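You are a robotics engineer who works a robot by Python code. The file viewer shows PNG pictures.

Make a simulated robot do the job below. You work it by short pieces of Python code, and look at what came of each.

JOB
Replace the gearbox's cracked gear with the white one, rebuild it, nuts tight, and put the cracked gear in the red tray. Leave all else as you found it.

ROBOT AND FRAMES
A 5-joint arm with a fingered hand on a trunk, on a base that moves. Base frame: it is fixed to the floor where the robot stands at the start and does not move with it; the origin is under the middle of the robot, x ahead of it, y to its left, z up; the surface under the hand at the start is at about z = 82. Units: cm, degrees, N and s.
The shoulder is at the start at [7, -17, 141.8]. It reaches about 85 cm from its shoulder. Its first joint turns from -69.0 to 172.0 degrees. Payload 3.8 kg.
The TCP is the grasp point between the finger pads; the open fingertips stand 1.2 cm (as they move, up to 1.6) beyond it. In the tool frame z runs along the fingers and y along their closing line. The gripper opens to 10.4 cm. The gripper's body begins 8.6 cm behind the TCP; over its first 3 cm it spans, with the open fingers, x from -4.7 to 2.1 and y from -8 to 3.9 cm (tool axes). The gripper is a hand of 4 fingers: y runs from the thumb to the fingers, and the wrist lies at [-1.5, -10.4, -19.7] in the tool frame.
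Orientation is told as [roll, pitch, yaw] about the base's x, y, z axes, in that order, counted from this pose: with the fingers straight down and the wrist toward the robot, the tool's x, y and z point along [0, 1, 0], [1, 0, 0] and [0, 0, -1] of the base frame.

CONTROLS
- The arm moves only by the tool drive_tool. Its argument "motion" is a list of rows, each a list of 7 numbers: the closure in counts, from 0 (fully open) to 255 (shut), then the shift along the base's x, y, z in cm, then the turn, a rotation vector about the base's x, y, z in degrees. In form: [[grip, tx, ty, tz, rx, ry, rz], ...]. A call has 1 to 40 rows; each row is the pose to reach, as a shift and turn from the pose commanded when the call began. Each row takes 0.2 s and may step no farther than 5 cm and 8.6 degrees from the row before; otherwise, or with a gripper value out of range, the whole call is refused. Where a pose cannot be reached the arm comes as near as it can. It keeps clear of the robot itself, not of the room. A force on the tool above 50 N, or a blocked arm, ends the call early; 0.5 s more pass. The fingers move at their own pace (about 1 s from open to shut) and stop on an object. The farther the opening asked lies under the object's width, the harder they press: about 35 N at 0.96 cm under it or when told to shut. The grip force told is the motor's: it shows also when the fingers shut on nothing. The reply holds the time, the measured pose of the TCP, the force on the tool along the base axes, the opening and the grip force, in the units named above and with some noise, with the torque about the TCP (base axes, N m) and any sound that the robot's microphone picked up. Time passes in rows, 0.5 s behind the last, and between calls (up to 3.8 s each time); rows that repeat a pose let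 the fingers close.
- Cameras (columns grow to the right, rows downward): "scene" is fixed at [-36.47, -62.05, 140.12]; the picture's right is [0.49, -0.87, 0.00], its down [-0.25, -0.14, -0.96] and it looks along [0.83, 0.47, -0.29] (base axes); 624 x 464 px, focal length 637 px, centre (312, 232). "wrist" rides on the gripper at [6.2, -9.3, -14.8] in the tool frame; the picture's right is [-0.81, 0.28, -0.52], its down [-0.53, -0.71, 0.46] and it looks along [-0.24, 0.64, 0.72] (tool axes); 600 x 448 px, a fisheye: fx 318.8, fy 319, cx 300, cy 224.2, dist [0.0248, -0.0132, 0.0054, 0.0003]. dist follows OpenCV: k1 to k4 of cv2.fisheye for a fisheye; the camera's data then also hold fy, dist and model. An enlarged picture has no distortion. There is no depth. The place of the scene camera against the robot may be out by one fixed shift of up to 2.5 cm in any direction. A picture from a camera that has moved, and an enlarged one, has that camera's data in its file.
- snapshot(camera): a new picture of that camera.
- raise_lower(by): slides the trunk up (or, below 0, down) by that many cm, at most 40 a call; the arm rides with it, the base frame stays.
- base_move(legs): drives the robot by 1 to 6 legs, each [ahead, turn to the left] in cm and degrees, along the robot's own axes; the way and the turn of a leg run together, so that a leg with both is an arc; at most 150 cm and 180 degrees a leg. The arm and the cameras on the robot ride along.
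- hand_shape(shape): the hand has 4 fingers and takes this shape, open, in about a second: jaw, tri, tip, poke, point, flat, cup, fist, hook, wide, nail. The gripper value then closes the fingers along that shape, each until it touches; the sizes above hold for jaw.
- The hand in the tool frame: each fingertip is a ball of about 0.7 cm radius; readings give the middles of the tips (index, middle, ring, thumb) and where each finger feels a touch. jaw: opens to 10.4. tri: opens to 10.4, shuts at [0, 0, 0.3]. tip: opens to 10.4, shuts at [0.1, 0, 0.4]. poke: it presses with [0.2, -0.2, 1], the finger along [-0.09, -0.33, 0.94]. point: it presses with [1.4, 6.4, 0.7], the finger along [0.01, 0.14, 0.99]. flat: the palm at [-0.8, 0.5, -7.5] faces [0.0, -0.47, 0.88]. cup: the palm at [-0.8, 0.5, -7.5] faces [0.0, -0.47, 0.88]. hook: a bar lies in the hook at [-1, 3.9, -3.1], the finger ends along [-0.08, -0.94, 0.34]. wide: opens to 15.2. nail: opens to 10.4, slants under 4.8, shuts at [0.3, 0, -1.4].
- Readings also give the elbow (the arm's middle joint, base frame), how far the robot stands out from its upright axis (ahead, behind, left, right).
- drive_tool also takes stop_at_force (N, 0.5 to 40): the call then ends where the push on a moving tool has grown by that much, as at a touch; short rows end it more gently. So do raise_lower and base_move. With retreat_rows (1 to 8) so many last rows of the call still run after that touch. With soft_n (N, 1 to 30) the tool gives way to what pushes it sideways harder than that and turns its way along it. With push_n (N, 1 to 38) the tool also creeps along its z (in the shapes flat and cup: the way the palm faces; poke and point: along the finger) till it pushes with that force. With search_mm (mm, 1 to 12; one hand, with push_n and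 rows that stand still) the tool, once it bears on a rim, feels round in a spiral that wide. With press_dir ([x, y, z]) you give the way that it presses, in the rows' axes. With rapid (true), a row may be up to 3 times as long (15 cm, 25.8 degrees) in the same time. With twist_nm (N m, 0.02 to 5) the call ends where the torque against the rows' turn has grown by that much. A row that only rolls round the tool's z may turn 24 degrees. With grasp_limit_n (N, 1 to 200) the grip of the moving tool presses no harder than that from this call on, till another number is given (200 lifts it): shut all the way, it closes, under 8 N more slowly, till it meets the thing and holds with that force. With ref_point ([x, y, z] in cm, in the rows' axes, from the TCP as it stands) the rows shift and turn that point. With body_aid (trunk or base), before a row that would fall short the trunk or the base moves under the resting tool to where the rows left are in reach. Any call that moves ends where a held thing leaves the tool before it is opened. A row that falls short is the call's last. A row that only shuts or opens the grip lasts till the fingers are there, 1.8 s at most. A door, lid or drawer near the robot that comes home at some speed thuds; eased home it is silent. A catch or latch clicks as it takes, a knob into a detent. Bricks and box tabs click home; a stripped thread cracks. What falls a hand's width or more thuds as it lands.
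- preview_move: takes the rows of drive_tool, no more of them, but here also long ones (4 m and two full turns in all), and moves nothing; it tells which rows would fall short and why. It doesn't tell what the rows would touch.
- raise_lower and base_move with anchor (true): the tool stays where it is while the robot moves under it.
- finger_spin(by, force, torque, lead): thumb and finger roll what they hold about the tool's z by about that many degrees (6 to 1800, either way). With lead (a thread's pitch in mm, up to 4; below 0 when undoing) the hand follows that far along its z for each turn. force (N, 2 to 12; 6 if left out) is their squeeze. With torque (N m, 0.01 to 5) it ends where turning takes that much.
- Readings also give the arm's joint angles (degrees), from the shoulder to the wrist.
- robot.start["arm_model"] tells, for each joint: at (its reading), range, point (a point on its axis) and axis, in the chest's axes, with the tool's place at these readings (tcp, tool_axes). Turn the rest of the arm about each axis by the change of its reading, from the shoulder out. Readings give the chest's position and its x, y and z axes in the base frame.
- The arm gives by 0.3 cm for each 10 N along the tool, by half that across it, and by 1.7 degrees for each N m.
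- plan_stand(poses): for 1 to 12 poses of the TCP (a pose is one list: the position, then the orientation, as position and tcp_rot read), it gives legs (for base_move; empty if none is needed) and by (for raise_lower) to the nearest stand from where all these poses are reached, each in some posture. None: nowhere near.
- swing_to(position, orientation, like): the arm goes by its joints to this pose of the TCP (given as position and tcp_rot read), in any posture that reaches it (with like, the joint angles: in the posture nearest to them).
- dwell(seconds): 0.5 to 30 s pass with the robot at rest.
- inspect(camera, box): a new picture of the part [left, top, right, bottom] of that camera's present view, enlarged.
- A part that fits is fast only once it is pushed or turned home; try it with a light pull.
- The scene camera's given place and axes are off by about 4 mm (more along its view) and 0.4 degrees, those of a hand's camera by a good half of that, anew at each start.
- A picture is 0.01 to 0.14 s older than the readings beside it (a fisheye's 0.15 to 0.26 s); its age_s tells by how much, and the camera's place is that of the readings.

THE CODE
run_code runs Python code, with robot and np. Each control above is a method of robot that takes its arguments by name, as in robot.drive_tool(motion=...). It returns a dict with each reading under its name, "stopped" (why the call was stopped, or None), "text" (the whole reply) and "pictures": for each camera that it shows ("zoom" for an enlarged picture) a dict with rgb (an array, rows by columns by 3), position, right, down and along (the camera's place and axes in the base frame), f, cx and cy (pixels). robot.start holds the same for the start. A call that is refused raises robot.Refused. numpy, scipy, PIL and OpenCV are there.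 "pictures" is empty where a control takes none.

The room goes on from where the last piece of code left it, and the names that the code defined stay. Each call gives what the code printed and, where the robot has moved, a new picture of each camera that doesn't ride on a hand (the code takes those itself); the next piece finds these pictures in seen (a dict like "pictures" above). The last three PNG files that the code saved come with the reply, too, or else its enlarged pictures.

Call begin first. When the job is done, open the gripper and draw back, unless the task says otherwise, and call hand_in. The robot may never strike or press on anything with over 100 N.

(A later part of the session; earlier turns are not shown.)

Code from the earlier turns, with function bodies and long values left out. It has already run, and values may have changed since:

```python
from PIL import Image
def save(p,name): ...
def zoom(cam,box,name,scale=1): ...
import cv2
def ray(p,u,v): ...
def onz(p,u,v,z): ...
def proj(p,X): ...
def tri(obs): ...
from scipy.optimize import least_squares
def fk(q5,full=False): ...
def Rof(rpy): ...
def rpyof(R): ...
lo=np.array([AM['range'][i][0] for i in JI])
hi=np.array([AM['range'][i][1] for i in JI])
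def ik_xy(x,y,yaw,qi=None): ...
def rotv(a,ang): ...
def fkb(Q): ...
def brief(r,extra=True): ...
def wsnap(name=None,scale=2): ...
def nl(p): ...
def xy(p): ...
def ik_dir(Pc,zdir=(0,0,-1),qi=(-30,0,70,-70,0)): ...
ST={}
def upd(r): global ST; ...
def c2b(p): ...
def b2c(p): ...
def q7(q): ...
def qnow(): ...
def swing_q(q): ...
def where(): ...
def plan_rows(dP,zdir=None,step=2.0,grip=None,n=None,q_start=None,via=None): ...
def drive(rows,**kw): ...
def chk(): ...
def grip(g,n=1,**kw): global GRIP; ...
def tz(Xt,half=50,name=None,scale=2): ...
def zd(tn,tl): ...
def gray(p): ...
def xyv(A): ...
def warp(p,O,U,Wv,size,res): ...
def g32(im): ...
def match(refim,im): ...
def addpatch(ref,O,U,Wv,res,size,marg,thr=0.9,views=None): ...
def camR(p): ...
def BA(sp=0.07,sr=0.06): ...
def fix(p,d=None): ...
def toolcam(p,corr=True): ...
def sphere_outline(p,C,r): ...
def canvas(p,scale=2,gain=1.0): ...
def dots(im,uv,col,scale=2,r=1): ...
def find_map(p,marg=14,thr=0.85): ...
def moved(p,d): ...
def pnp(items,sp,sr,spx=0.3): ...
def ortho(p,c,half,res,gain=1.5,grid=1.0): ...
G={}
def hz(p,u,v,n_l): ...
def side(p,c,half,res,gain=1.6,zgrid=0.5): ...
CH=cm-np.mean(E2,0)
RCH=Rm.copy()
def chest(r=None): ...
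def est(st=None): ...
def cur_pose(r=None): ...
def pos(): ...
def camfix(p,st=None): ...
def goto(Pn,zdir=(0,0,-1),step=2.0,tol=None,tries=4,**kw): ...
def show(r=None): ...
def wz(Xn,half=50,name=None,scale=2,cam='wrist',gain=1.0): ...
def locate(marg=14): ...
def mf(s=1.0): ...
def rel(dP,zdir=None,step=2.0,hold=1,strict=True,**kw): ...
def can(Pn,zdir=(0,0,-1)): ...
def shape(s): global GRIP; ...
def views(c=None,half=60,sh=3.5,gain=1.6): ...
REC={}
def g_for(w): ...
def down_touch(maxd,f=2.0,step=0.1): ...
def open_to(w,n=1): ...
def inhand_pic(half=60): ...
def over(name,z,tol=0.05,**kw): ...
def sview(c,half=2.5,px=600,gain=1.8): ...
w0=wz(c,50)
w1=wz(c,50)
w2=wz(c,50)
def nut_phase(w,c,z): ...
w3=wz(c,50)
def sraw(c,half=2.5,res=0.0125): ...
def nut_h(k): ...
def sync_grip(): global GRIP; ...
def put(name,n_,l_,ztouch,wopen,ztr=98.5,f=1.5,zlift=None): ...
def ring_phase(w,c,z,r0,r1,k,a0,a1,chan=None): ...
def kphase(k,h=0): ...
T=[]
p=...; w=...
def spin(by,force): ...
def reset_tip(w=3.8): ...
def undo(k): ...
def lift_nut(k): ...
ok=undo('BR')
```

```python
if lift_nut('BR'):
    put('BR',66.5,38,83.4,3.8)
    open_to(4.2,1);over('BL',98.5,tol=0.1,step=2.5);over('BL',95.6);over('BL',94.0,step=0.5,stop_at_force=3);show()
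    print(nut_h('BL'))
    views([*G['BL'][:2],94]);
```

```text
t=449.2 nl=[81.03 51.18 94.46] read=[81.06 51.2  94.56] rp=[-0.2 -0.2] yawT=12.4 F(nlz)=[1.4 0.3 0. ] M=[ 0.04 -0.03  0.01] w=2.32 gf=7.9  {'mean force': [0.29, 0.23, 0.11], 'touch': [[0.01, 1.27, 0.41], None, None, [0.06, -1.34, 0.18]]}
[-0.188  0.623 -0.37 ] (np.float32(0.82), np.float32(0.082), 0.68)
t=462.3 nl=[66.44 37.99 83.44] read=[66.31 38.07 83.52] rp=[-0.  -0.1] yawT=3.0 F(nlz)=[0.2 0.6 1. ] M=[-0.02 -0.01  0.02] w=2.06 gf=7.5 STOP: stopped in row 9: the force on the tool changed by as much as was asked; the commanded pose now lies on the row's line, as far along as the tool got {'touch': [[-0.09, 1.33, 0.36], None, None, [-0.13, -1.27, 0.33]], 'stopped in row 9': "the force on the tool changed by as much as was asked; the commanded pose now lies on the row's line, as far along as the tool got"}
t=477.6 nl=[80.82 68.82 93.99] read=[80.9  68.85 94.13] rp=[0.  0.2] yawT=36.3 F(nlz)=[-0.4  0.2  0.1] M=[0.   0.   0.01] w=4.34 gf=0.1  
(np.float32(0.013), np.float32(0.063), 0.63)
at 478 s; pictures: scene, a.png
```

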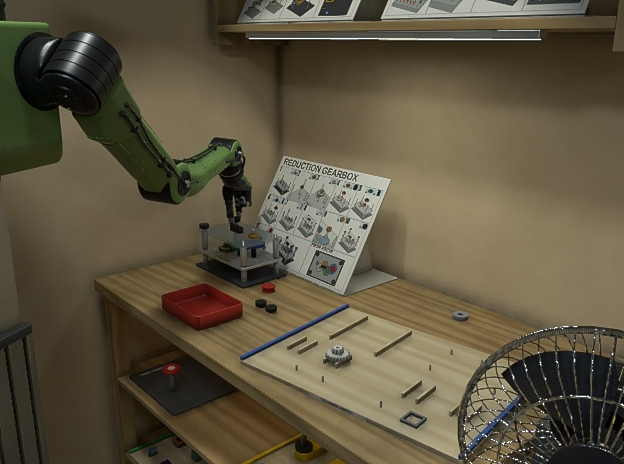

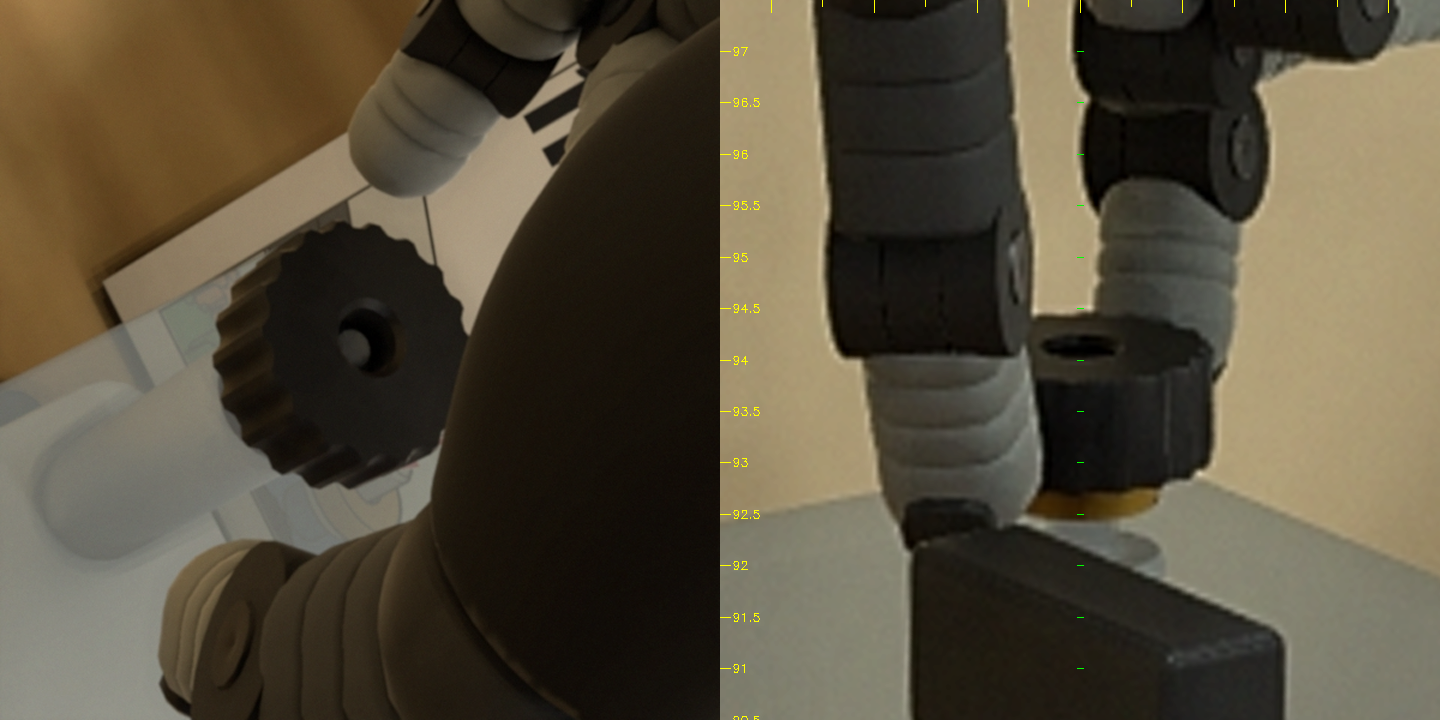

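```python
def undo2(k):
    r=spin(-70,12)
    if r.get('stopped'): return False
    for h,by in ((0.05,-360),(0.2,-360),(0.36,-270)):
        if h>0.1: open_to(3.5,1);over(k,94.0+h+0.03,tol=0.06)
        r=spin(by,7)
        if r.get('stopped'): return False
    return True
if undo2('BL') and lift_nut('BL'):
    views([*G['BL'][:2],94]);
else: print('not free');views([*G['BL'][:2],94])
```

```text
spin -70 12 -> -44.0 2 it turns too hard, or the strokes slip, at about 0.17 N m  pos [80.85 68.83 94.1 ] w 3.13
not free
at 485 s; pictures: scene, a.png
```

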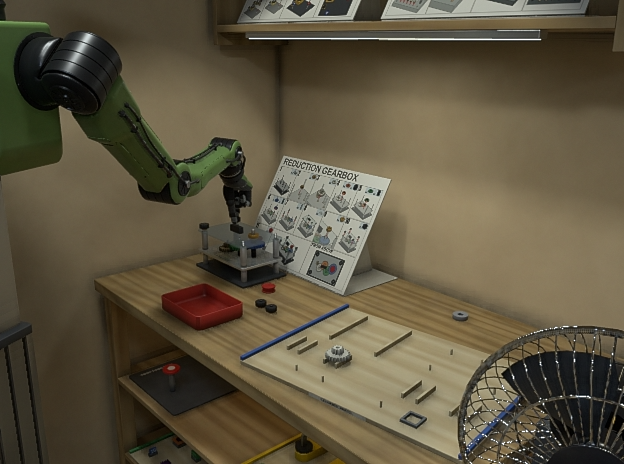

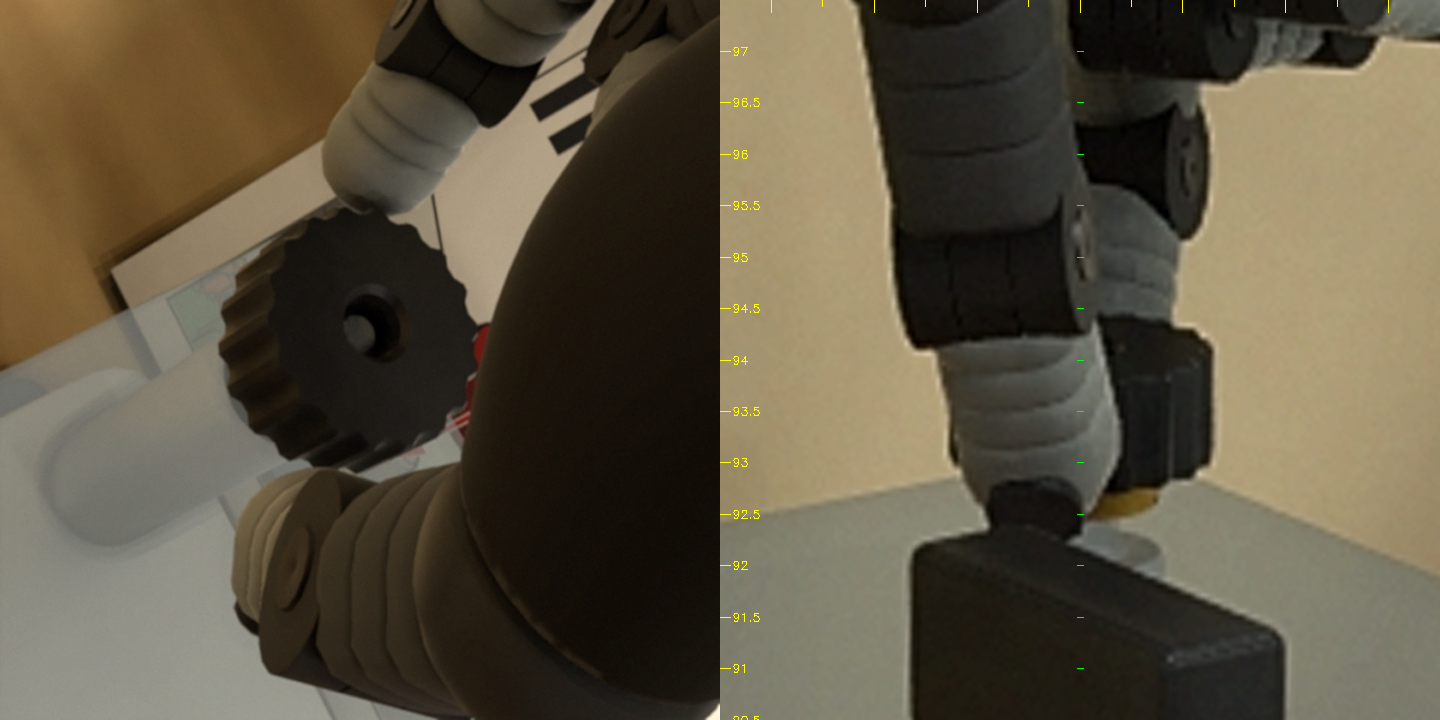

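```python
def undo2(k):
    for i in range(4):
        p=kphase(k)[0];r=spin(-60,12);print('   phase',p,kphase(k)[0])
        if not r.get('stopped'): break
    else: return False
    for h,by in ((0.05,-360),(0.2,-360),(0.36,-270)):
        if h>0.1: open_to(3.5,1);over(k,94.0+h+0.03,tol=0.06)
        r=spin(by,7)
        if r.get('stopped'): return False
    return True
if undo2('BL') and lift_nut('BL'):
    views([*G['BL'][:2],94]);
else: print('not free');views([*G['BL'][:2],94])
```

```text
spin -60 12 -> -60.0 4 None  pos [80.79 68.79 93.99] w 3.11
   phase [18.17  0.06] [18.39  0.13]
   spin -360 7 -> -361.0 11 None  pos [80.79 68.79 93.99] w 3.32
   spin -360 7 -> -360.0 11 None  pos [80.95 68.73 94.26] w 2.95
   spin -270 7 -> -271.0 8 None  pos [80.78 68.77 94.36] w 3.15
t=572.7 nl=[80.85 68.81 94.38] read=[80.82 68.89 94.41] rp=[0.  0.2] yawT=36.3 F(nlz)=[ 0.4  0.7 -0.5] M=[ 0.03 -0.03  0.  ] w=2.31 gf=7.6  {'mean force': [0.44, 0.35, 0.13], 'touch': [[0.03, 1.28, 0.41], None, None, [-0.04, -1.25, 0.22]]}
[0.155 0.193 0.27 ] (np.float32(1.383), np.float32(0.362), 0.41)
at 575 s; pictures: scene, a.png
```

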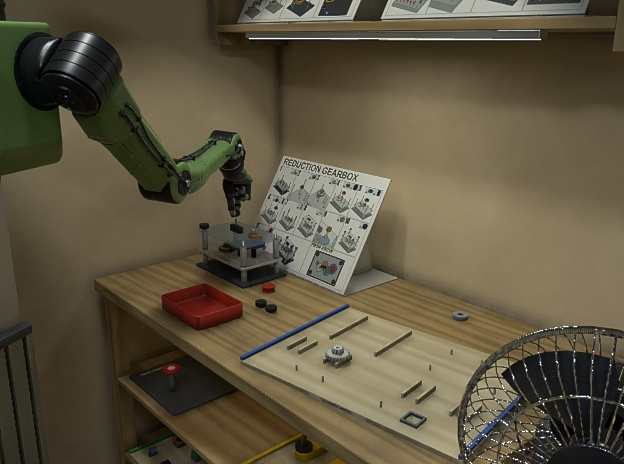

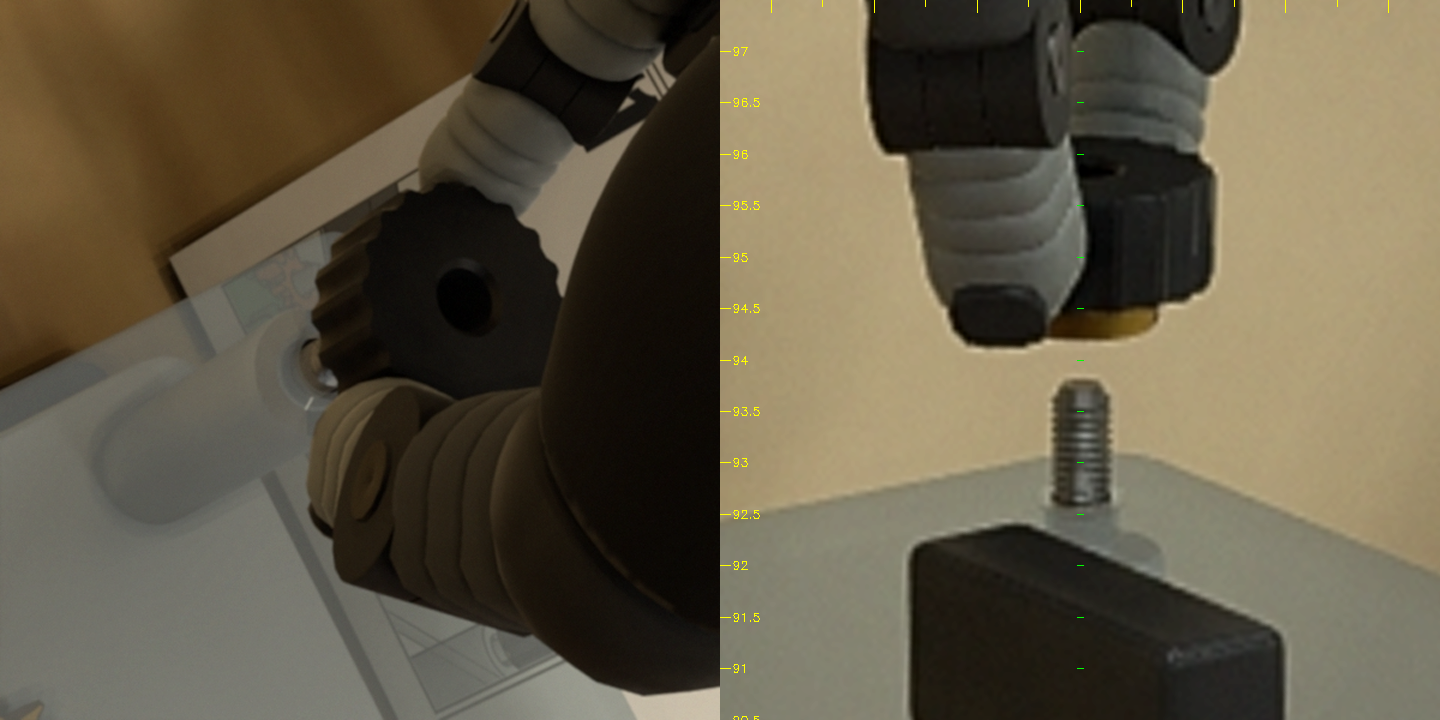

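```python
put('BL',66.5,42,83.4,3.8)
open_to(4.2,1);goto([72,58,98.5],step=2.5);over('FL',98.5,tol=0.1);over('FL',95.6);over('FL',94.0,step=0.5,stop_at_force=3);show()
if undo2('FL') and lift_nut('FL'):
    views([*G['FL'][:2],94]);
else: print('not free');views([*G['FL'][:2],94])
```

```text
t=584.0 nl=[66.52 41.94 83.43] read=[66.46 41.9  83.44] rp=[0.  0.1] yawT=9.0 F(nlz)=[0.2 0.2 0.4] M=[ 0.   -0.01  0.  ] w=2.19 gf=8.2 STOP: stopped in row 11: the force on the tool changed by as much as was asked; the commanded pose now lies on the row's line, as far along as the tool got {'touch': [[-0.02, 1.37, 0.43], None, None, [-0.03, -1.23, 0.21]], 'stopped in row 11': "the force on the tool changed by as much as was asked; the commanded pose now lies on the row's line, as far along as the tool got"}
t=597.9 nl=[70.93 68.74 93.99] read=[70.89 68.7  93.99] rp=[0.1 0.1] yawT=45.7 F(nlz)=[ 0.3 -1.1 -0.3] M=[-0.02 -0.04 -0.01] w=4.31 gf=0.0  
   spin -60 12 -> -38.0 2 it turns too hard, or the strokes slip, at about 0.16 N m  pos [70.89 68.71 93.96] w 3.25
   phase [4.68 0.04] [2.71 0.09]
   spin -60 12 -> -39.0 2 it turns too hard, or the strokes slip, at about 0.17 N m  pos [70.89 68.71 93.96] w 2.77
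   phase [2.71 0.09] [8.95 0.11]
   spin -60 12 -> -60.0 4 None  pos [70.89 68.71 93.96] w 2.67
   phase [8.89 0.11] [9.32 0.12]
   spin -360 7 -> -357.0 10 None  pos [70.89 68.71 93.96] w 3.42
   spin -360 7 -> -357.0 11 None  pos [70.9  68.69 94.18] w 3.36
   spin -270 7 -> -269.0 8 None  pos [70.95 68.77 94.46] w 3.32
t=697.2 nl=[70.93 68.82 94.42] read=[70.96 68.8  94.41] rp=[ 0.2 -0. ] yawT=45.7 F(nlz)=[1.5 2.  0.8] M=[-0.   -0.02 -0.01] w=2.15 gf=7.8  {'mean force': [0.62, 0.27, 0.16], 'touch': [[0.01, 1.3, 0.41], None, None, [-0.01, -1.33, 0.29]]}
[ 0.527  0.971 -0.61 ] (None, None, 0)
at 700 s; pictures: scene, a.png
```

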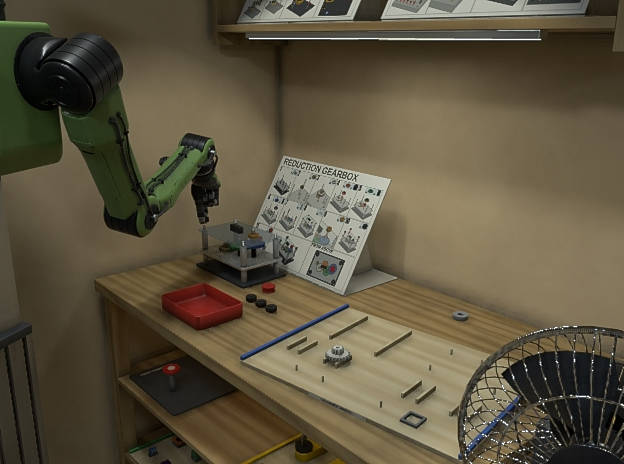

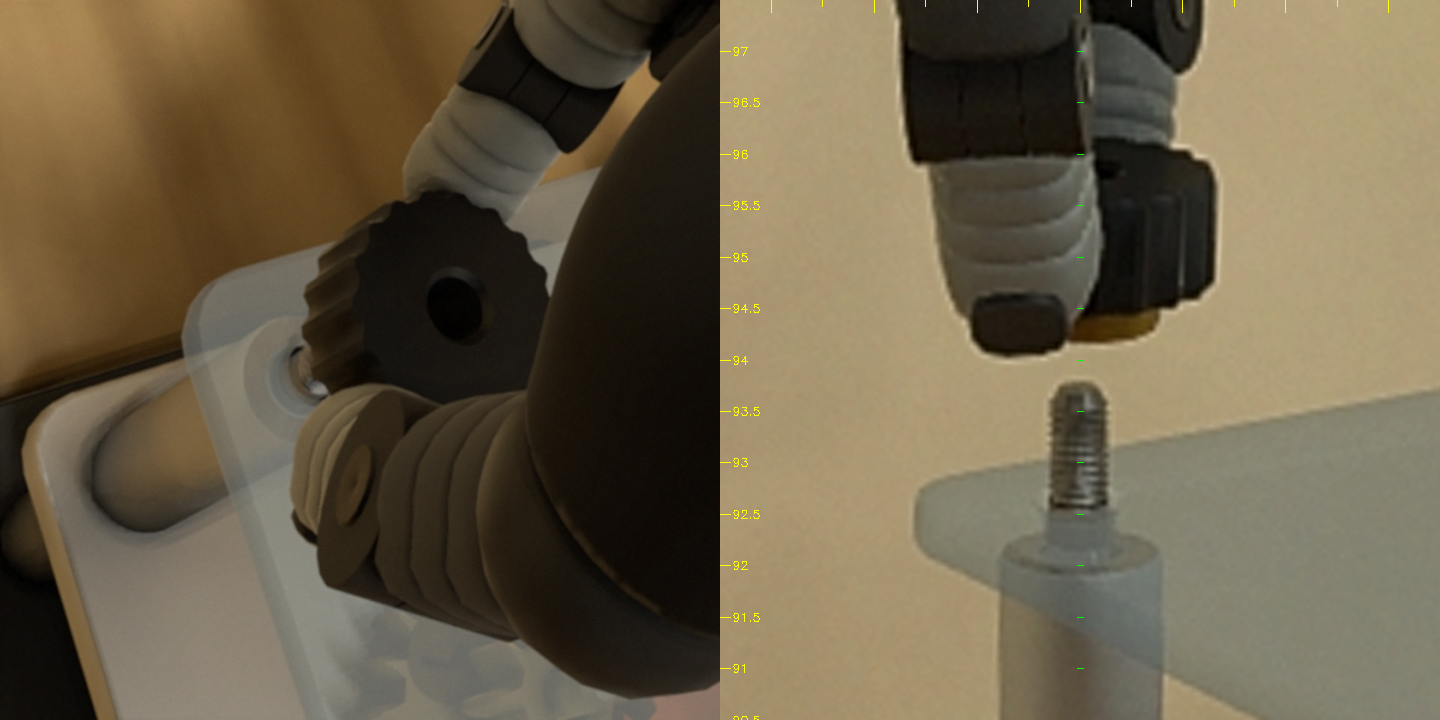

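```python
goto([70.9,68.7,98.5]);goto([70,58,98.5])
put('FL',66.5,46,83.4,3.8)
goto([72,48,99]);shape('tri');open_to(4.2,2)
G['shaft']=G['knob'].copy()
over('shaft',98,tol=0.1);over('shaft',94.6,tol=0.05,step=1,stop_at_force=3);show()
r=down_touch(1.1,1.5);show();print(mf(0.6),ST['fingertips'])
views([*G['shaft'][:2],93.2]);
```

```text
t=709.4 nl=[66.5  45.88 83.42] read=[66.56 45.88 83.4 ] rp=[-0.1  0.2] yawT=15.4 F(nlz)=[-0.8 -0.2  0.8] M=[0.01 0.   0.  ] w=2.06 gf=7.7 STOP: stopped in row 10: the force on the tool changed by as much as was asked; the commanded pose now lies on the row's line, as far along as the tool got {'touch': [[-0.03, 1.19, 0.4], None, None, [-0.16, -1.37, 0.33]], 'stopped in row 10': "the force on the tool changed by as much as was asked; the commanded pose now lies on the row's line, as far along as the tool got"}
t=721.2 nl=[76.74 54.91 94.58] read=[76.74 54.93 94.75] rp=[ 0.3 -0.3] yawT=20.1 F(nlz)=[-0.9 -0.4  0.2] M=[ 0.   -0.01  0.  ] w=4.4 gf=0.1  
t=723.9 nl=[76.86 54.8  93.84] read=[76.74 54.91 93.75] rp=[ 0.1 -0.3] yawT=20.1 F(nlz)=[-0.4 -0.   0.4] M=[-0.01 -0.   -0.02] w=4.44 gf=0.1 STOP: stopped in row 11: the force on the tool changed by as much as was asked; the commanded pose now lies on the row's line, as far along as the tool got {'touch': [None, None, None, [0.35, -3.22, 1.18]], 'stopped in row 11': "the force on the tool changed by as much as was asked; the commanded pose now lies on the row's line, as far along as the tool got"}
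[-0.044 -0.026  0.11 ] [[0.93, 2.94, 0.43], [-0.91, 2.88, 0.38], [-2.46, -0.71, -5.42], [-0.03, -2.96, 0.2]]
at 724 s; pictures: scene, a.png
```

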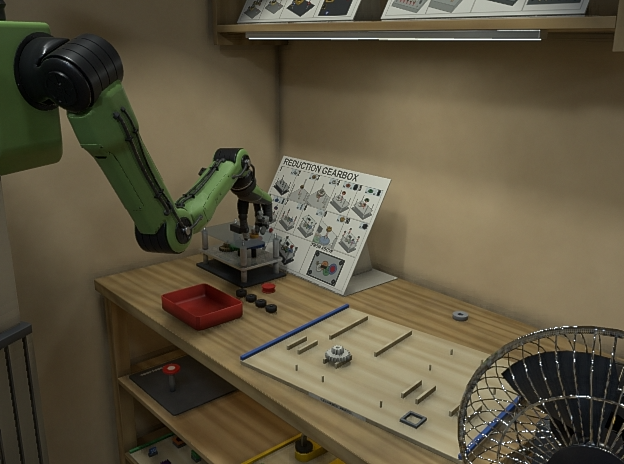

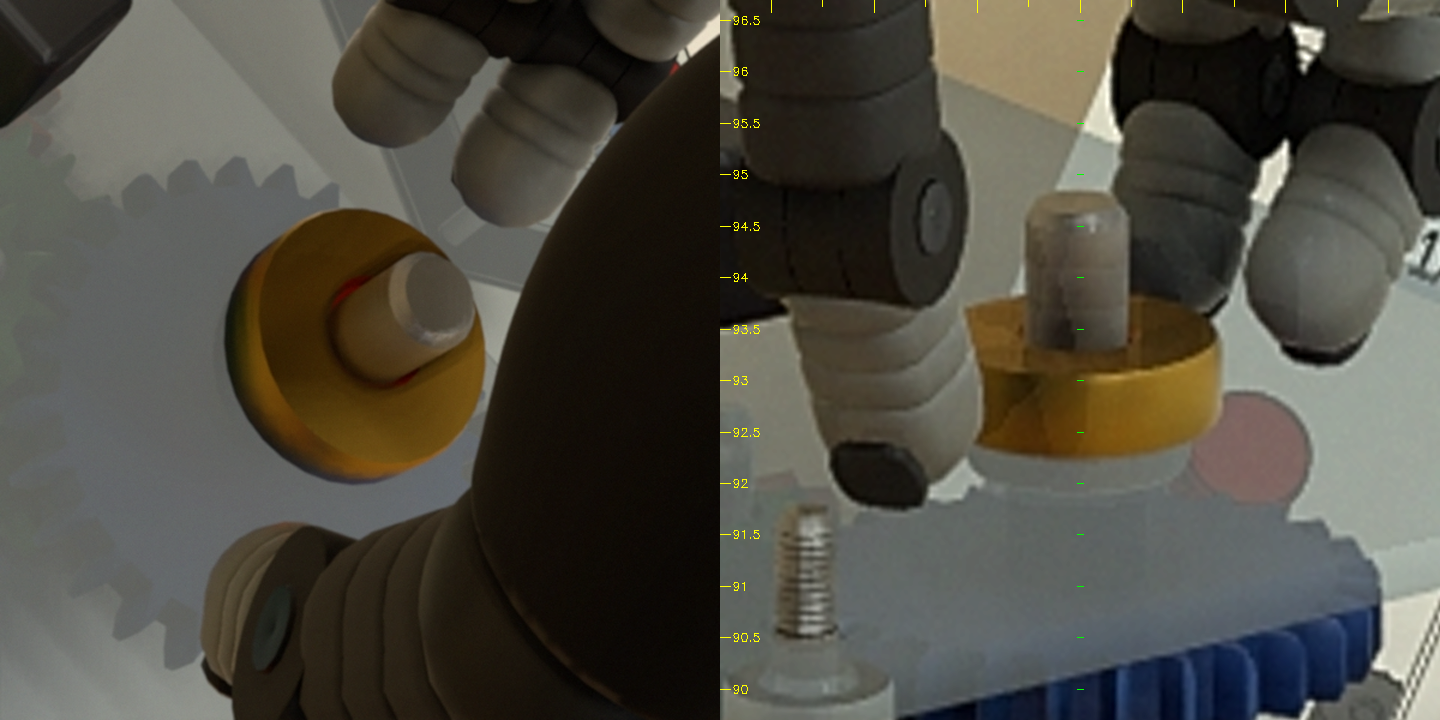

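```python
over('shaft',93.82,tol=0.04,stop_at_force=2.5);show()
r=grip(255,1,grasp_limit_n=7);show();print(mf(0.6),ST['fingertips'])
REC['bush']=dict(p=pos(),w=inhand_pic(50))
r=rel([0,0,0.8],step=0.1,hold=0,stop_at_force=4);show();print(mf(0.6))
views([*G['shaft'][:2],93.7]);
```

```text
t=728.1 nl=[76.78 54.85 93.81] read=[76.84 54.82 93.99] rp=[-0.  -0.2] yawT=20.5 F(nlz)=[-0.1 -0.6  0.8] M=[-0.02 -0.01 -0.03] w=4.41 gf=0.0  
t=729.6 nl=[76.85 54.88 93.9 ] read=[76.87 54.82 94.04] rp=[-0.  -0.3] yawT=20.5 F(nlz)=[-0.   0.3  0.9] M=[-0.    0.01 -0.05] w=2.14 gf=4.9  {'mean force': [0.39, 0.04, 0.44], 'touch': [[0.61, 1.23, 0.53], [-0.58, 1.16, 0.45], None, [0.01, -1.49, 0.51]]}
[0.052 0.485 0.55 ] [[0.94, 1.74, 0.27], [-0.93, 1.67, 0.42], [-2.5, -0.71, -6.11], [0.09, -1.97, 0.36]]
t=732.4 nl=[76.85 54.91 94.52] read=[76.83 54.91 94.53] rp=[-0.1 -0.4] yawT=20.6 F(nlz)=[ 0.7 -0.9 -1. ] M=[-0.02 -0.01  0.  ] w=1.91 gf=4.2 STOP: stopped in row 8: the held thing left the tool; the commanded pose is now the measured one {'touch': [None, [-0.4, 1.09, 0.97], None, [0.08, -0.71, 0.23]], 'stopped in row 8': 'the held thing left the tool; the commanded pose is now the measured one'}
[ 0.823 -0.229  0.03 ]
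at 733 s; pictures: scene, a.png
```

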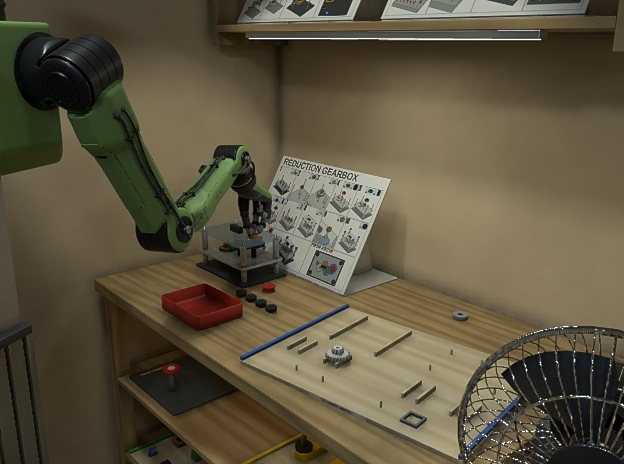

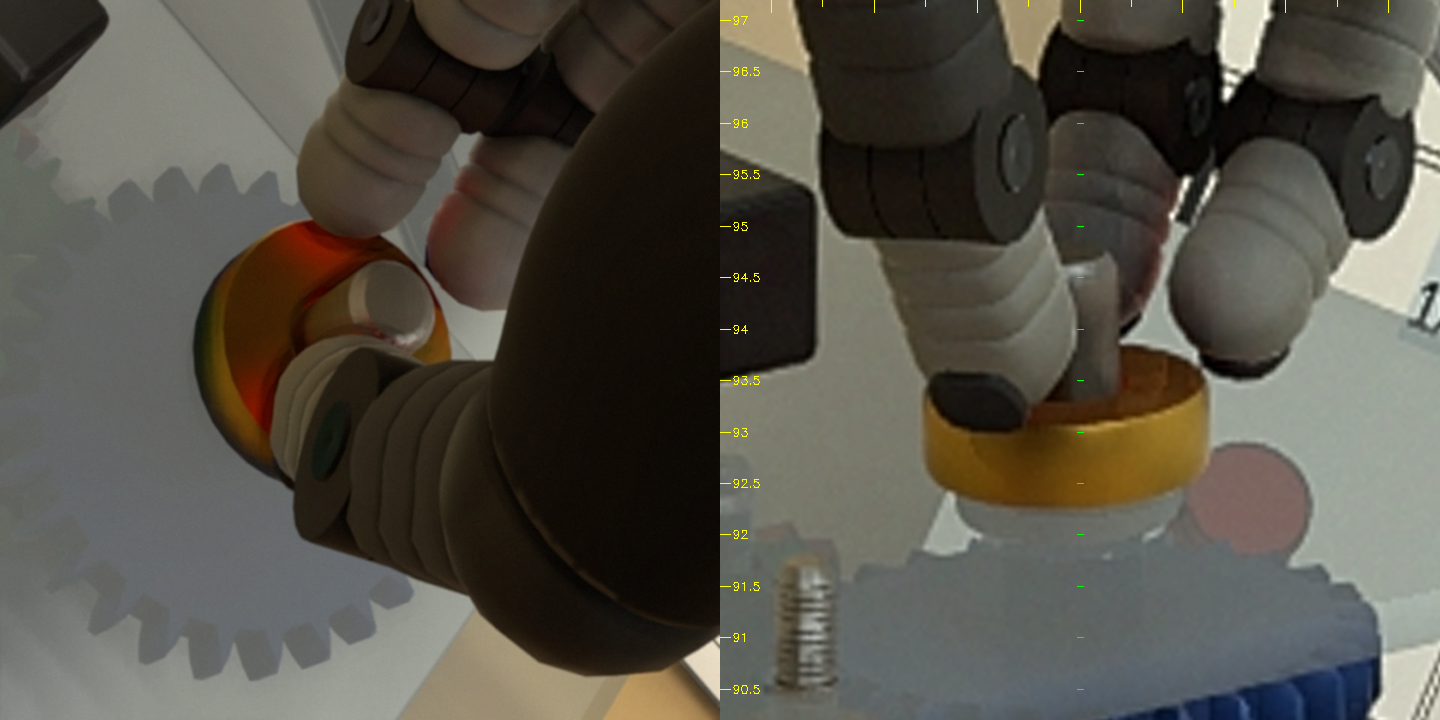

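```python
open_to(4.2,2);rel([0,0,4],step=1);show()
shape('nail');print(ST['fingertips'],ST['grip_width'])
T=[]
for g in [130,150,165,180,195,220]:
    r=grip(g,2);print('nail',g,r['grip_width'],r['fingertips'][0],r['fingertips'][3])
    if g in(150,180,220): T.append(sview(pos(),4))
Image.fromarray(np.hstack(T)).save('a.png')
```

```text
t=736.3 nl=[76.83 54.86 98.45] read=[76.96 54.88 98.5 ] rp=[-0.2 -0.3] yawT=20.4 F(nlz)=[ 0.3  0.5 -0.4] M=[ 0.01 -0.05 -0.02] w=4.3 gf=0.1  
[[0.03, 5.88, 0.22], [-0.86, -0.4, -4.34], [-2.59, -0.75, -5.52], [-0.02, -5.93, 0.17]] 9.74
nail 130 5.07 [0.07, 3.3, -1.26] [0.05, -3.31, -1.26]
nail 150 4.31 [0.06, 2.91, -1.39] [0.15, -2.98, -1.36]
nail 165 3.65 [0.22, 2.41, -1.43] [0.07, -2.67, -1.51]
nail 180 3.04 [0.24, 2.31, -1.2] [0.21, -2.3, -1.5]
nail 195 2.38 [0.15, 1.94, -1.3] [0.26, -2.03, -1.46]
nail 220 1.61 [0.26, 1.44, -1.45] [0.23, -1.54, -1.53]
at 745 s; pictures: scene, a.png
```

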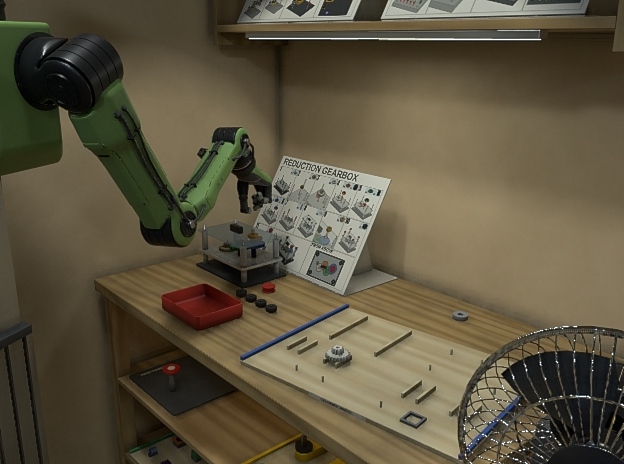

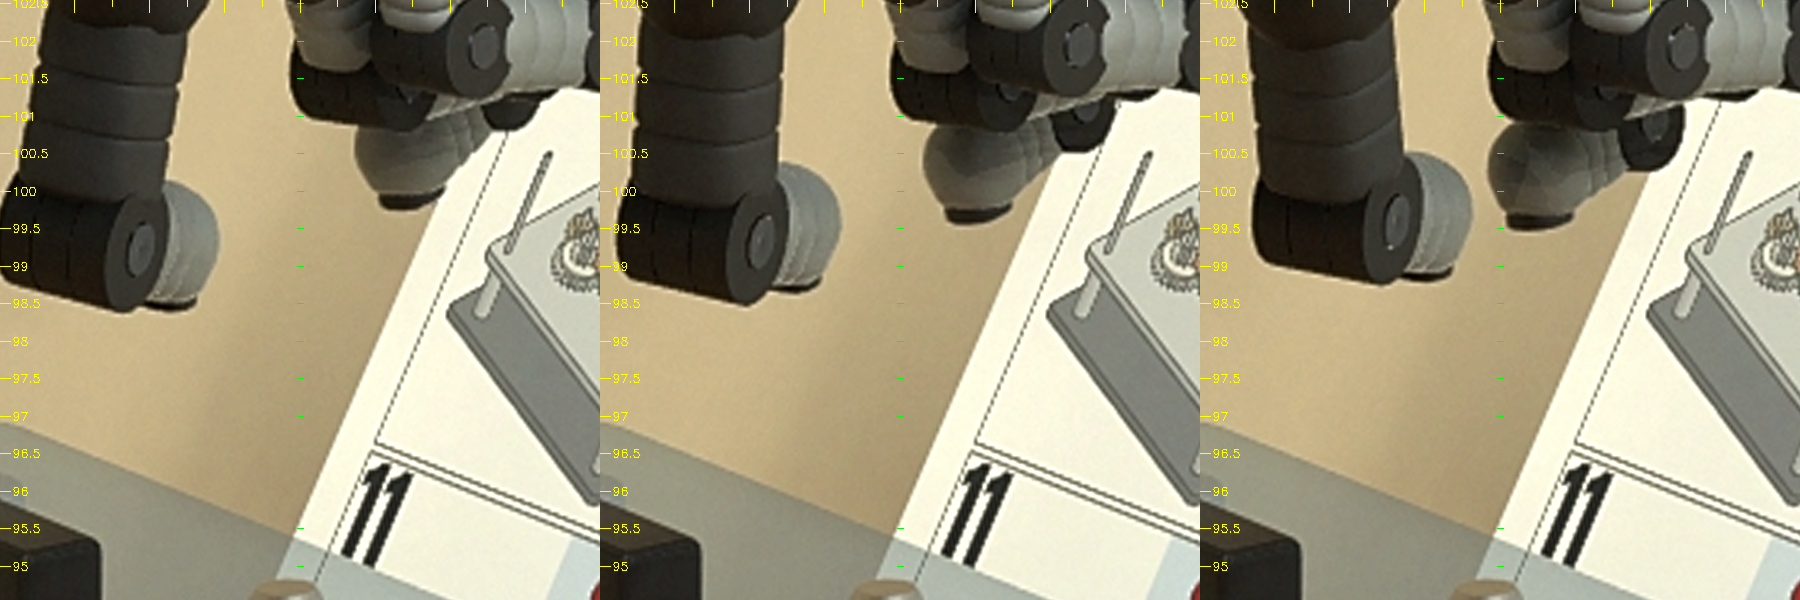

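```python
def solve_pose(Pn,off=(0,0,0),roll=0,pitch=0,yaw=None,qi=None):
    """tool point 'off' at Pn; roll>0 lowers the hand's left side; pitch>0 lowers the finger side. With yaw (table) given, roll is free."""
    Pc=RCH.T@(xy(np.array(Pn,float))-CH);off=np.array(off,float)
    def f(q):
        P,A=fk(q);B=RCH@A
        a=(-B[2,0]-np.sin(np.radians(roll))) if yaw is None else np.radians(np.degrees(np.arctan2(B[1,1],B[0,1]))+19.45-yaw)
        return np.r_[P+A@off-Pc,30*a,30*(-B[2,1]-np.sin(np.radians(pitch)))]
    r=least_squares(f,np.clip(qnow() if qi is None else qi,lo+.1,hi-.1),bounds=(lo,hi),xtol=1e-10,ftol=1e-10)
    if r.cost>1e-3: raise RuntimeError('no pose')
    P,A=fk(r.x);B=RCH@A
    return nl(CH+RCH@P),B[:,2],r.x,B
def tpos(off):
    T,R=est();return nl(T+R@np.array(off,float))
def gop(Pn,off=(0,0,0),roll=0,pitch=0,yaw=None,**kw):
    P,z,q,B=solve_pose(Pn,off,roll,pitch,yaw);return goto(P,z,**kw)
def rpy_h():
    B=est()[1];return np.round([np.degrees(np.arcsin(-B[2,0])),np.degrees(np.arcsin(-B[2,1])),np.degrees(np.arctan2(B[1,1],B[0,1]))+19.45],2)
NO=np.array([0.2,-0.02,-1.42])
grip(158,2);print(ST['grip_width'],ST['fingertips'])
w=wz([*G['shaft'][:2],93.5],45);Image.fromarray(np.hstack([ortho(w,[*G['shaft'][:2],93.45],2,0.008,2),ortho(w,[*G['shaft'][:2],94.72],2,0.008,2)])).save('b.png')
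gop([*G['shaft'][:2],97],NO,roll=12,tol=0.1);print(rpy_h(),tpos(NO))
gop([*G['shaft'][:2],94.2],NO,roll=12,tol=0.05,step=0.5,stop_at_force=2);show();print(rpy_h(),tpos(NO))
views([*G['shaft'][:2],93.7]);
```

```text
4.0 [[0.13, 2.78, -1.37], [-0.83, -0.38, -4.72], [-2.47, -0.68, -5.49], [0.11, -2.77, -1.48]]
[11.92 -0.18 37.08] [76.771 54.83  97.017]
t=752.4 nl=[77.16 54.42 92.81] read=[77.11 54.41 92.88] rp=[-12.1   0.4] yawT=37.5 F(nlz)=[0.6 0.2 0.3] M=[-0.    0.03  0.01] w=4.0 gf=0.0  
[12.06  0.39 37.54] [76.847 54.808 94.156]
at 752 s; pictures: scene, b.png, a.png
```

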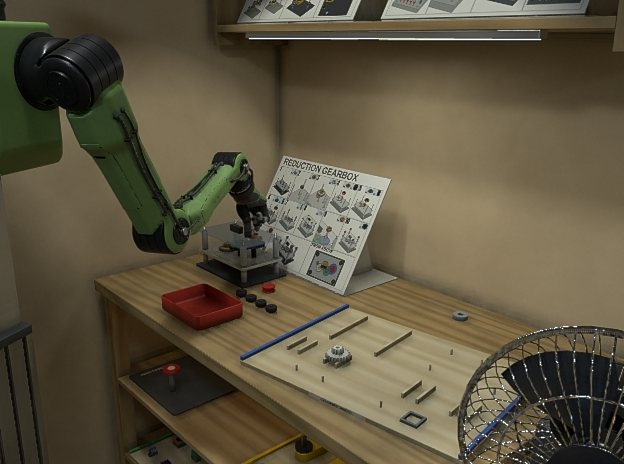

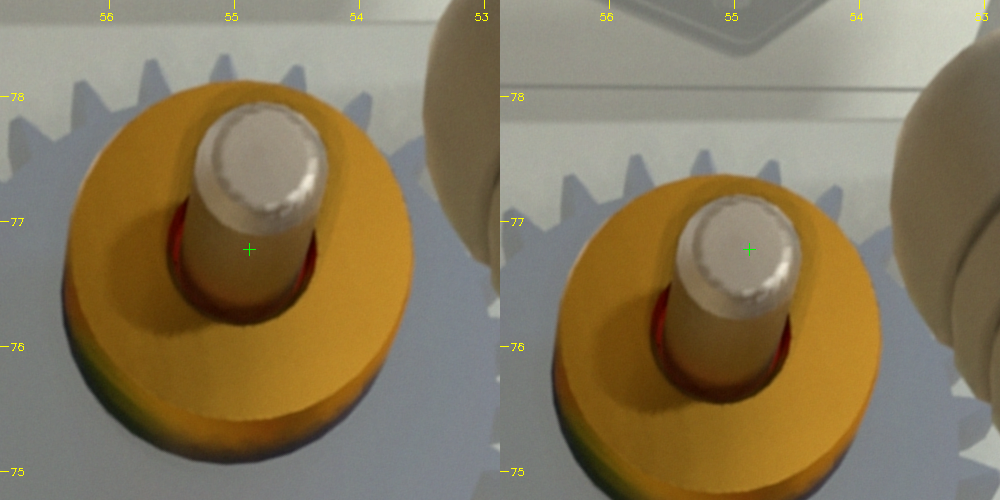

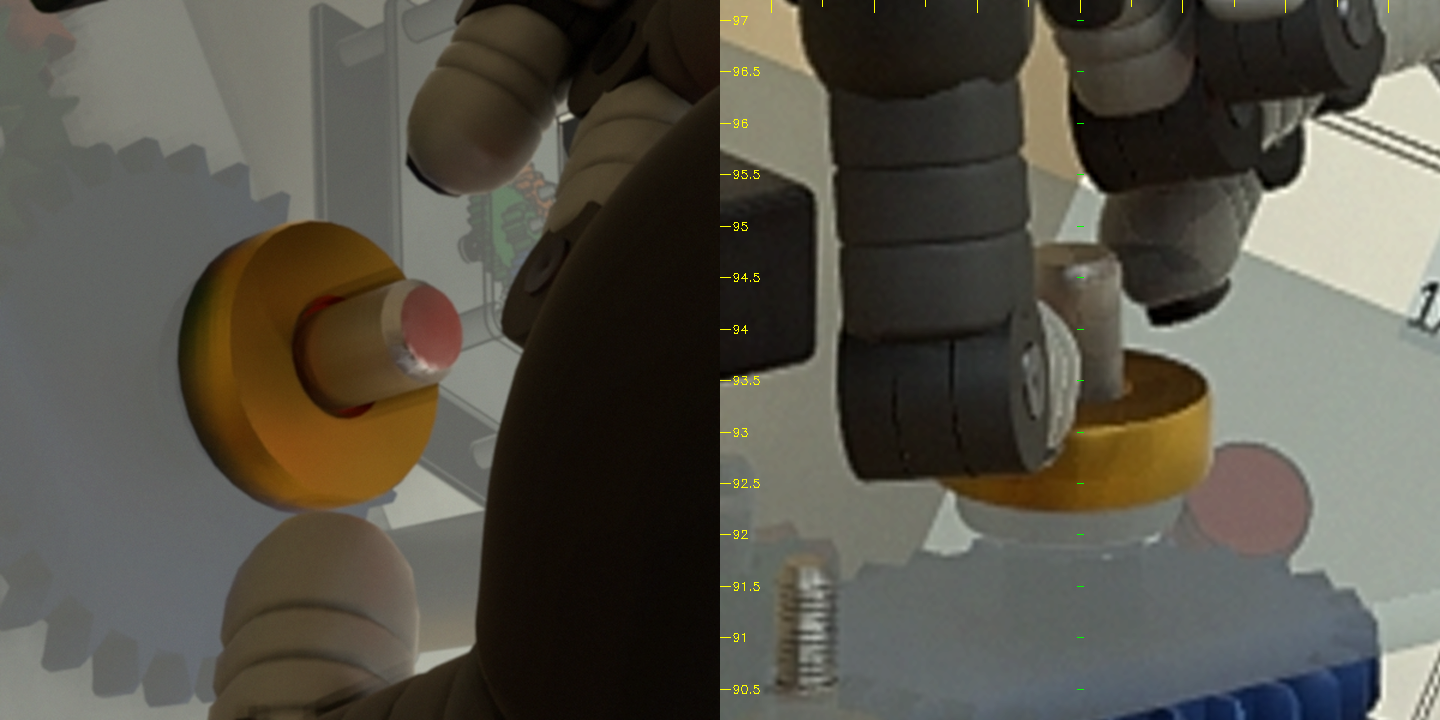

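```python
G['shaft']=np.array([76.79,54.95,94.72])
gop([*G['shaft'][:2],94.0],NO,roll=12,tol=0.04);print(tpos(NO))
r=down_touch(1.0,1.5);show();print(tpos(NO),mf(0.6))
r=grip(255,1,grasp_limit_n=6);show();print(tpos(NO),mf(0.6),ST['fingertips'])
views([*G['shaft'][:2],93.7]);
```

```text
[76.727 54.996 94.037]
t=757.5 nl=[77.14 54.53 92.06] read=[77.17 54.57 92.06] rp=[-12.   -0.1] yawT=37.5 F(nlz)=[-0.3 -0.3  0.8] M=[ 0.   -0.01  0.01] w=4.04 gf=0.2 STOP: stopped in row 9: the force on the tool changed by as much as was asked; the commanded pose now lies on the row's line, as far along as the tool got {'touch': [[0.47, 2.3, -0.6], None, None, None], 'stopped in row 9': "the force on the tool changed by as much as was asked; the commanded pose now lies on the row's line, as far along as the tool got"}
[76.825 54.9   93.411] [ 0.204 -0.427  0.79 ]
t=759.6 nl=[77.19 54.55 92.09] read=[77.18 54.55 92.06] rp=[-12.   -0.1] yawT=37.5 F(nlz)=[ 0.5 -0.8  0.9] M=[ 0.03 -0.03 -0.02] w=2.3 gf=5.9  {'mean force': [0.08, -0.13, 0.71], 'touch': [[0.25, 1.29, -1.27], None, None, [0.26, -1.54, -1.26]]}
[76.874 54.921 93.438] [-0.242 -0.785  1.15 ] [[0.3, 1.82, -1.28], [-0.8, -0.44, -5.71], [-2.55, -0.6, -6.46], [0.31, -1.98, -1.53]]
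at 760 s; pictures: scene, a.png
```

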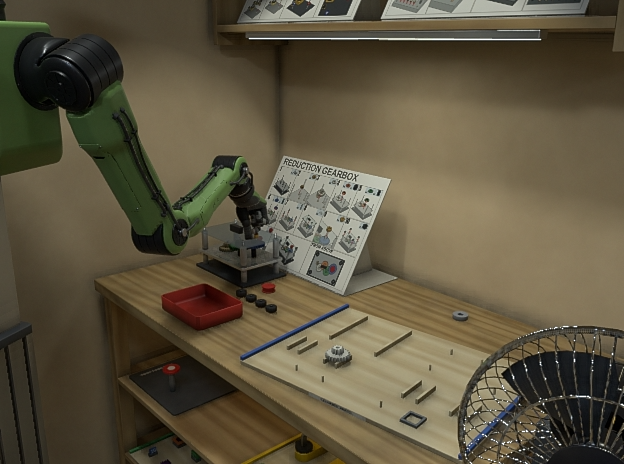

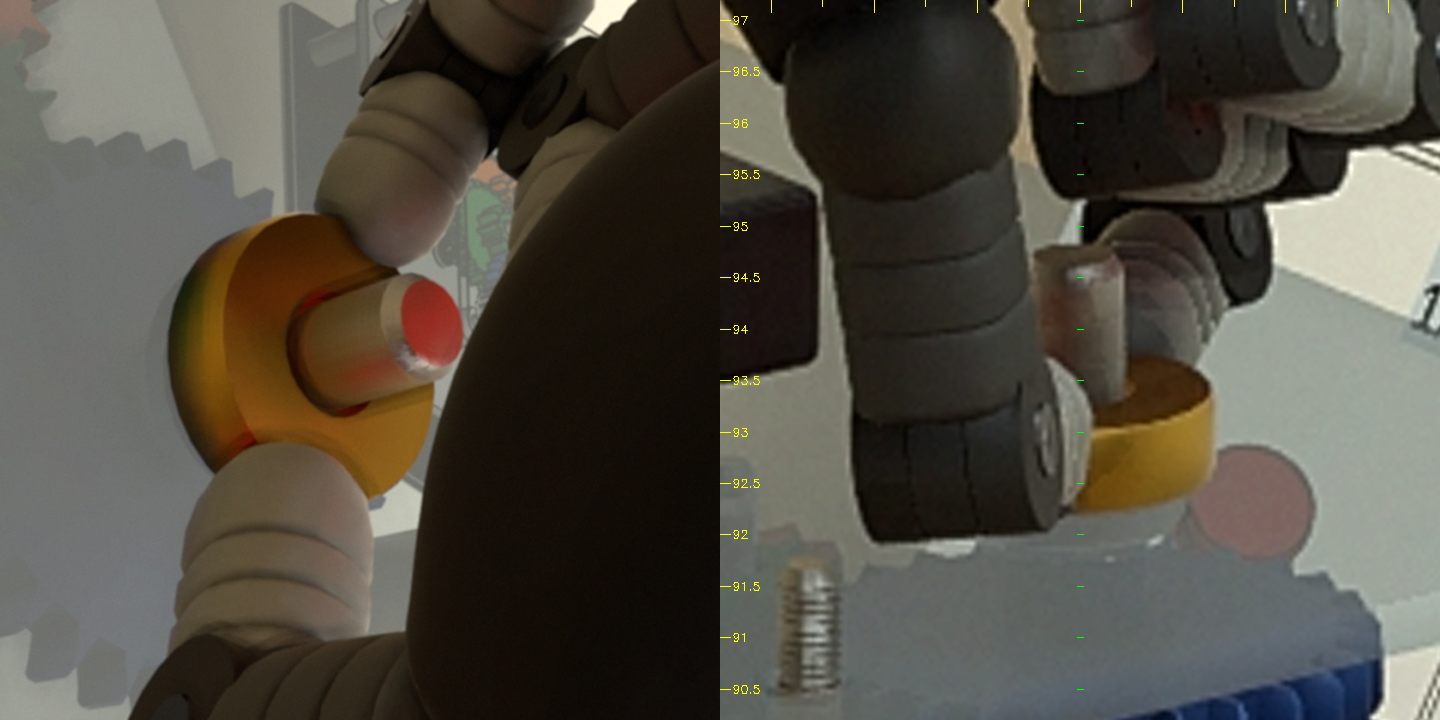

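```python
REC['bush']=dict(p=tpos(NO),w=inhand_pic(50))
r=rel([0,0,0.6],step=0.1,hold=0,stop_at_force=4);show();print(mf(0.6),ST['fingertips'])
views([*G['shaft'][:2],93.7]);
```

```text
t=761.6 nl=[77.11 54.54 92.6 ] read=[77.16 54.64 92.56] rp=[-12.   -0.2] yawT=37.5 F(nlz)=[-0.5  0.5  0.5] M=[ 0.06 -0.02  0.  ] w=2.16 gf=6.4  {'touch': [[0.27, 1.24, -1.22], None, None, [0.35, -1.47, -1.19]]}
[-0.348 -0.155 -0.46 ] [[0.3, 1.82, -1.28], [-0.87, -0.34, -5.79], [-2.45, -0.49, -6.57], [0.31, -1.98, -1.53]]
at 762 s; pictures: scene, a.png
```

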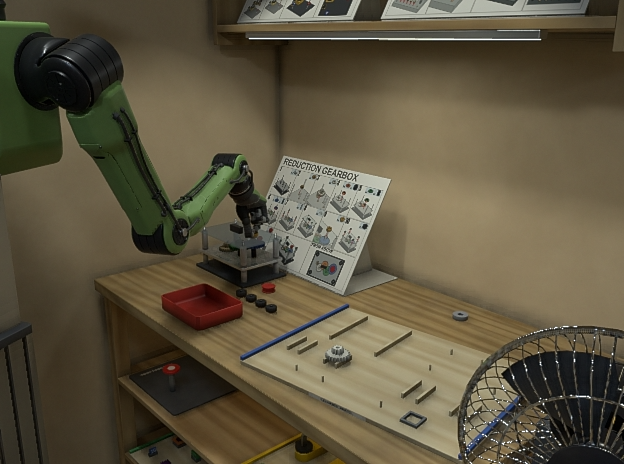

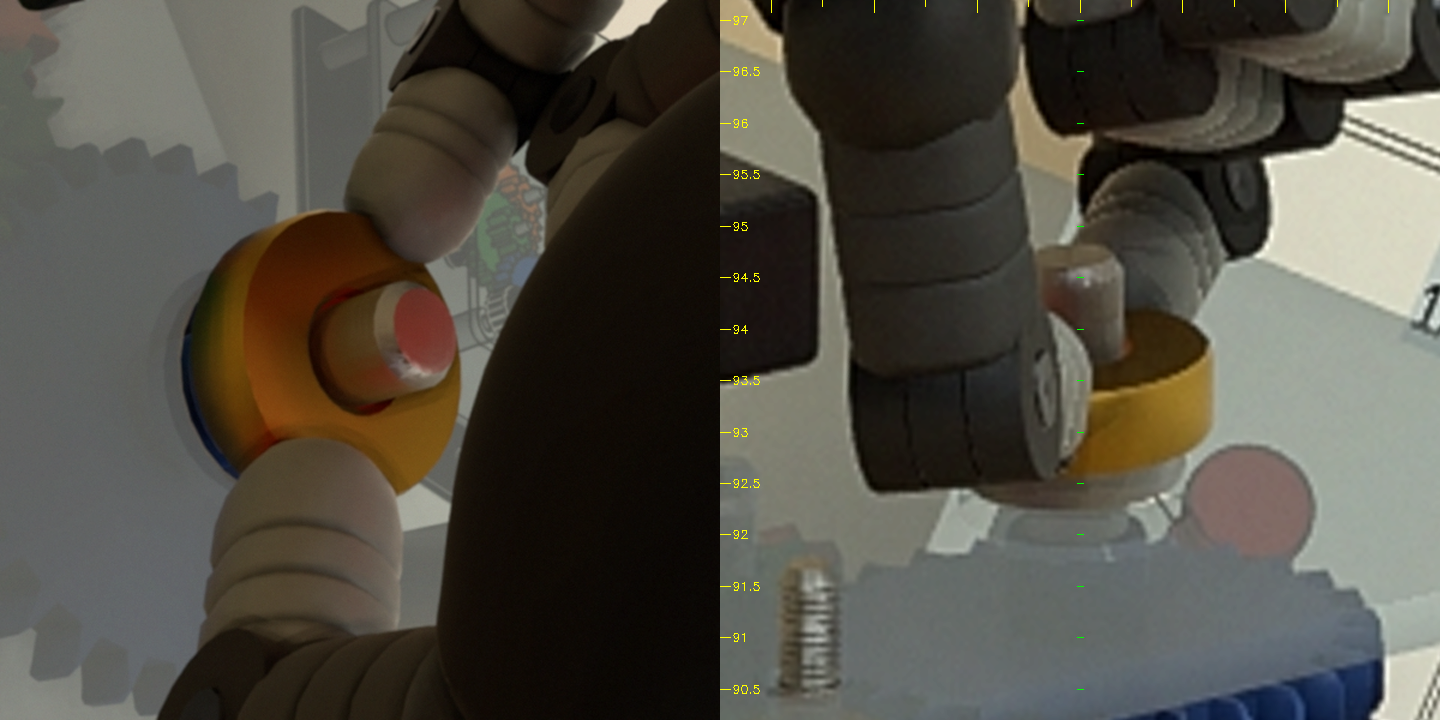

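```python
wa=inhand_pic(40)
for i in range(4):
    r=upd(robot.dwell(seconds=2));print(r['touch'],r['grip_width'],r['mean force'])
wb=inhand_pic(40)
Image.fromarray(np.hstack([canvas(wa,1,1.8),canvas(wb,1,1.8)])).save('a.png')
```

```text
[[0.35, 1.29, -1.22], None, None, [0.23, -1.51, -1.19]] 2.16 [0.26, -0.07, -0.31]
[[0.32, 1.34, -1.14], None, None, [0.3, -1.5, -1.25]] 2.16 [0.1, 0.01, -0.44]
[[0.36, 1.27, -1.2], None, None, [0.29, -1.53, -1.25]] 2.16 [0.21, 0.16, -0.38]
[[0.3, 1.27, -1.19], None, None, [0.21, -1.46, -1.27]] 2.16 [0.08, -0.11, -0.56]
at 770 s; pictures: scene, a.png
```

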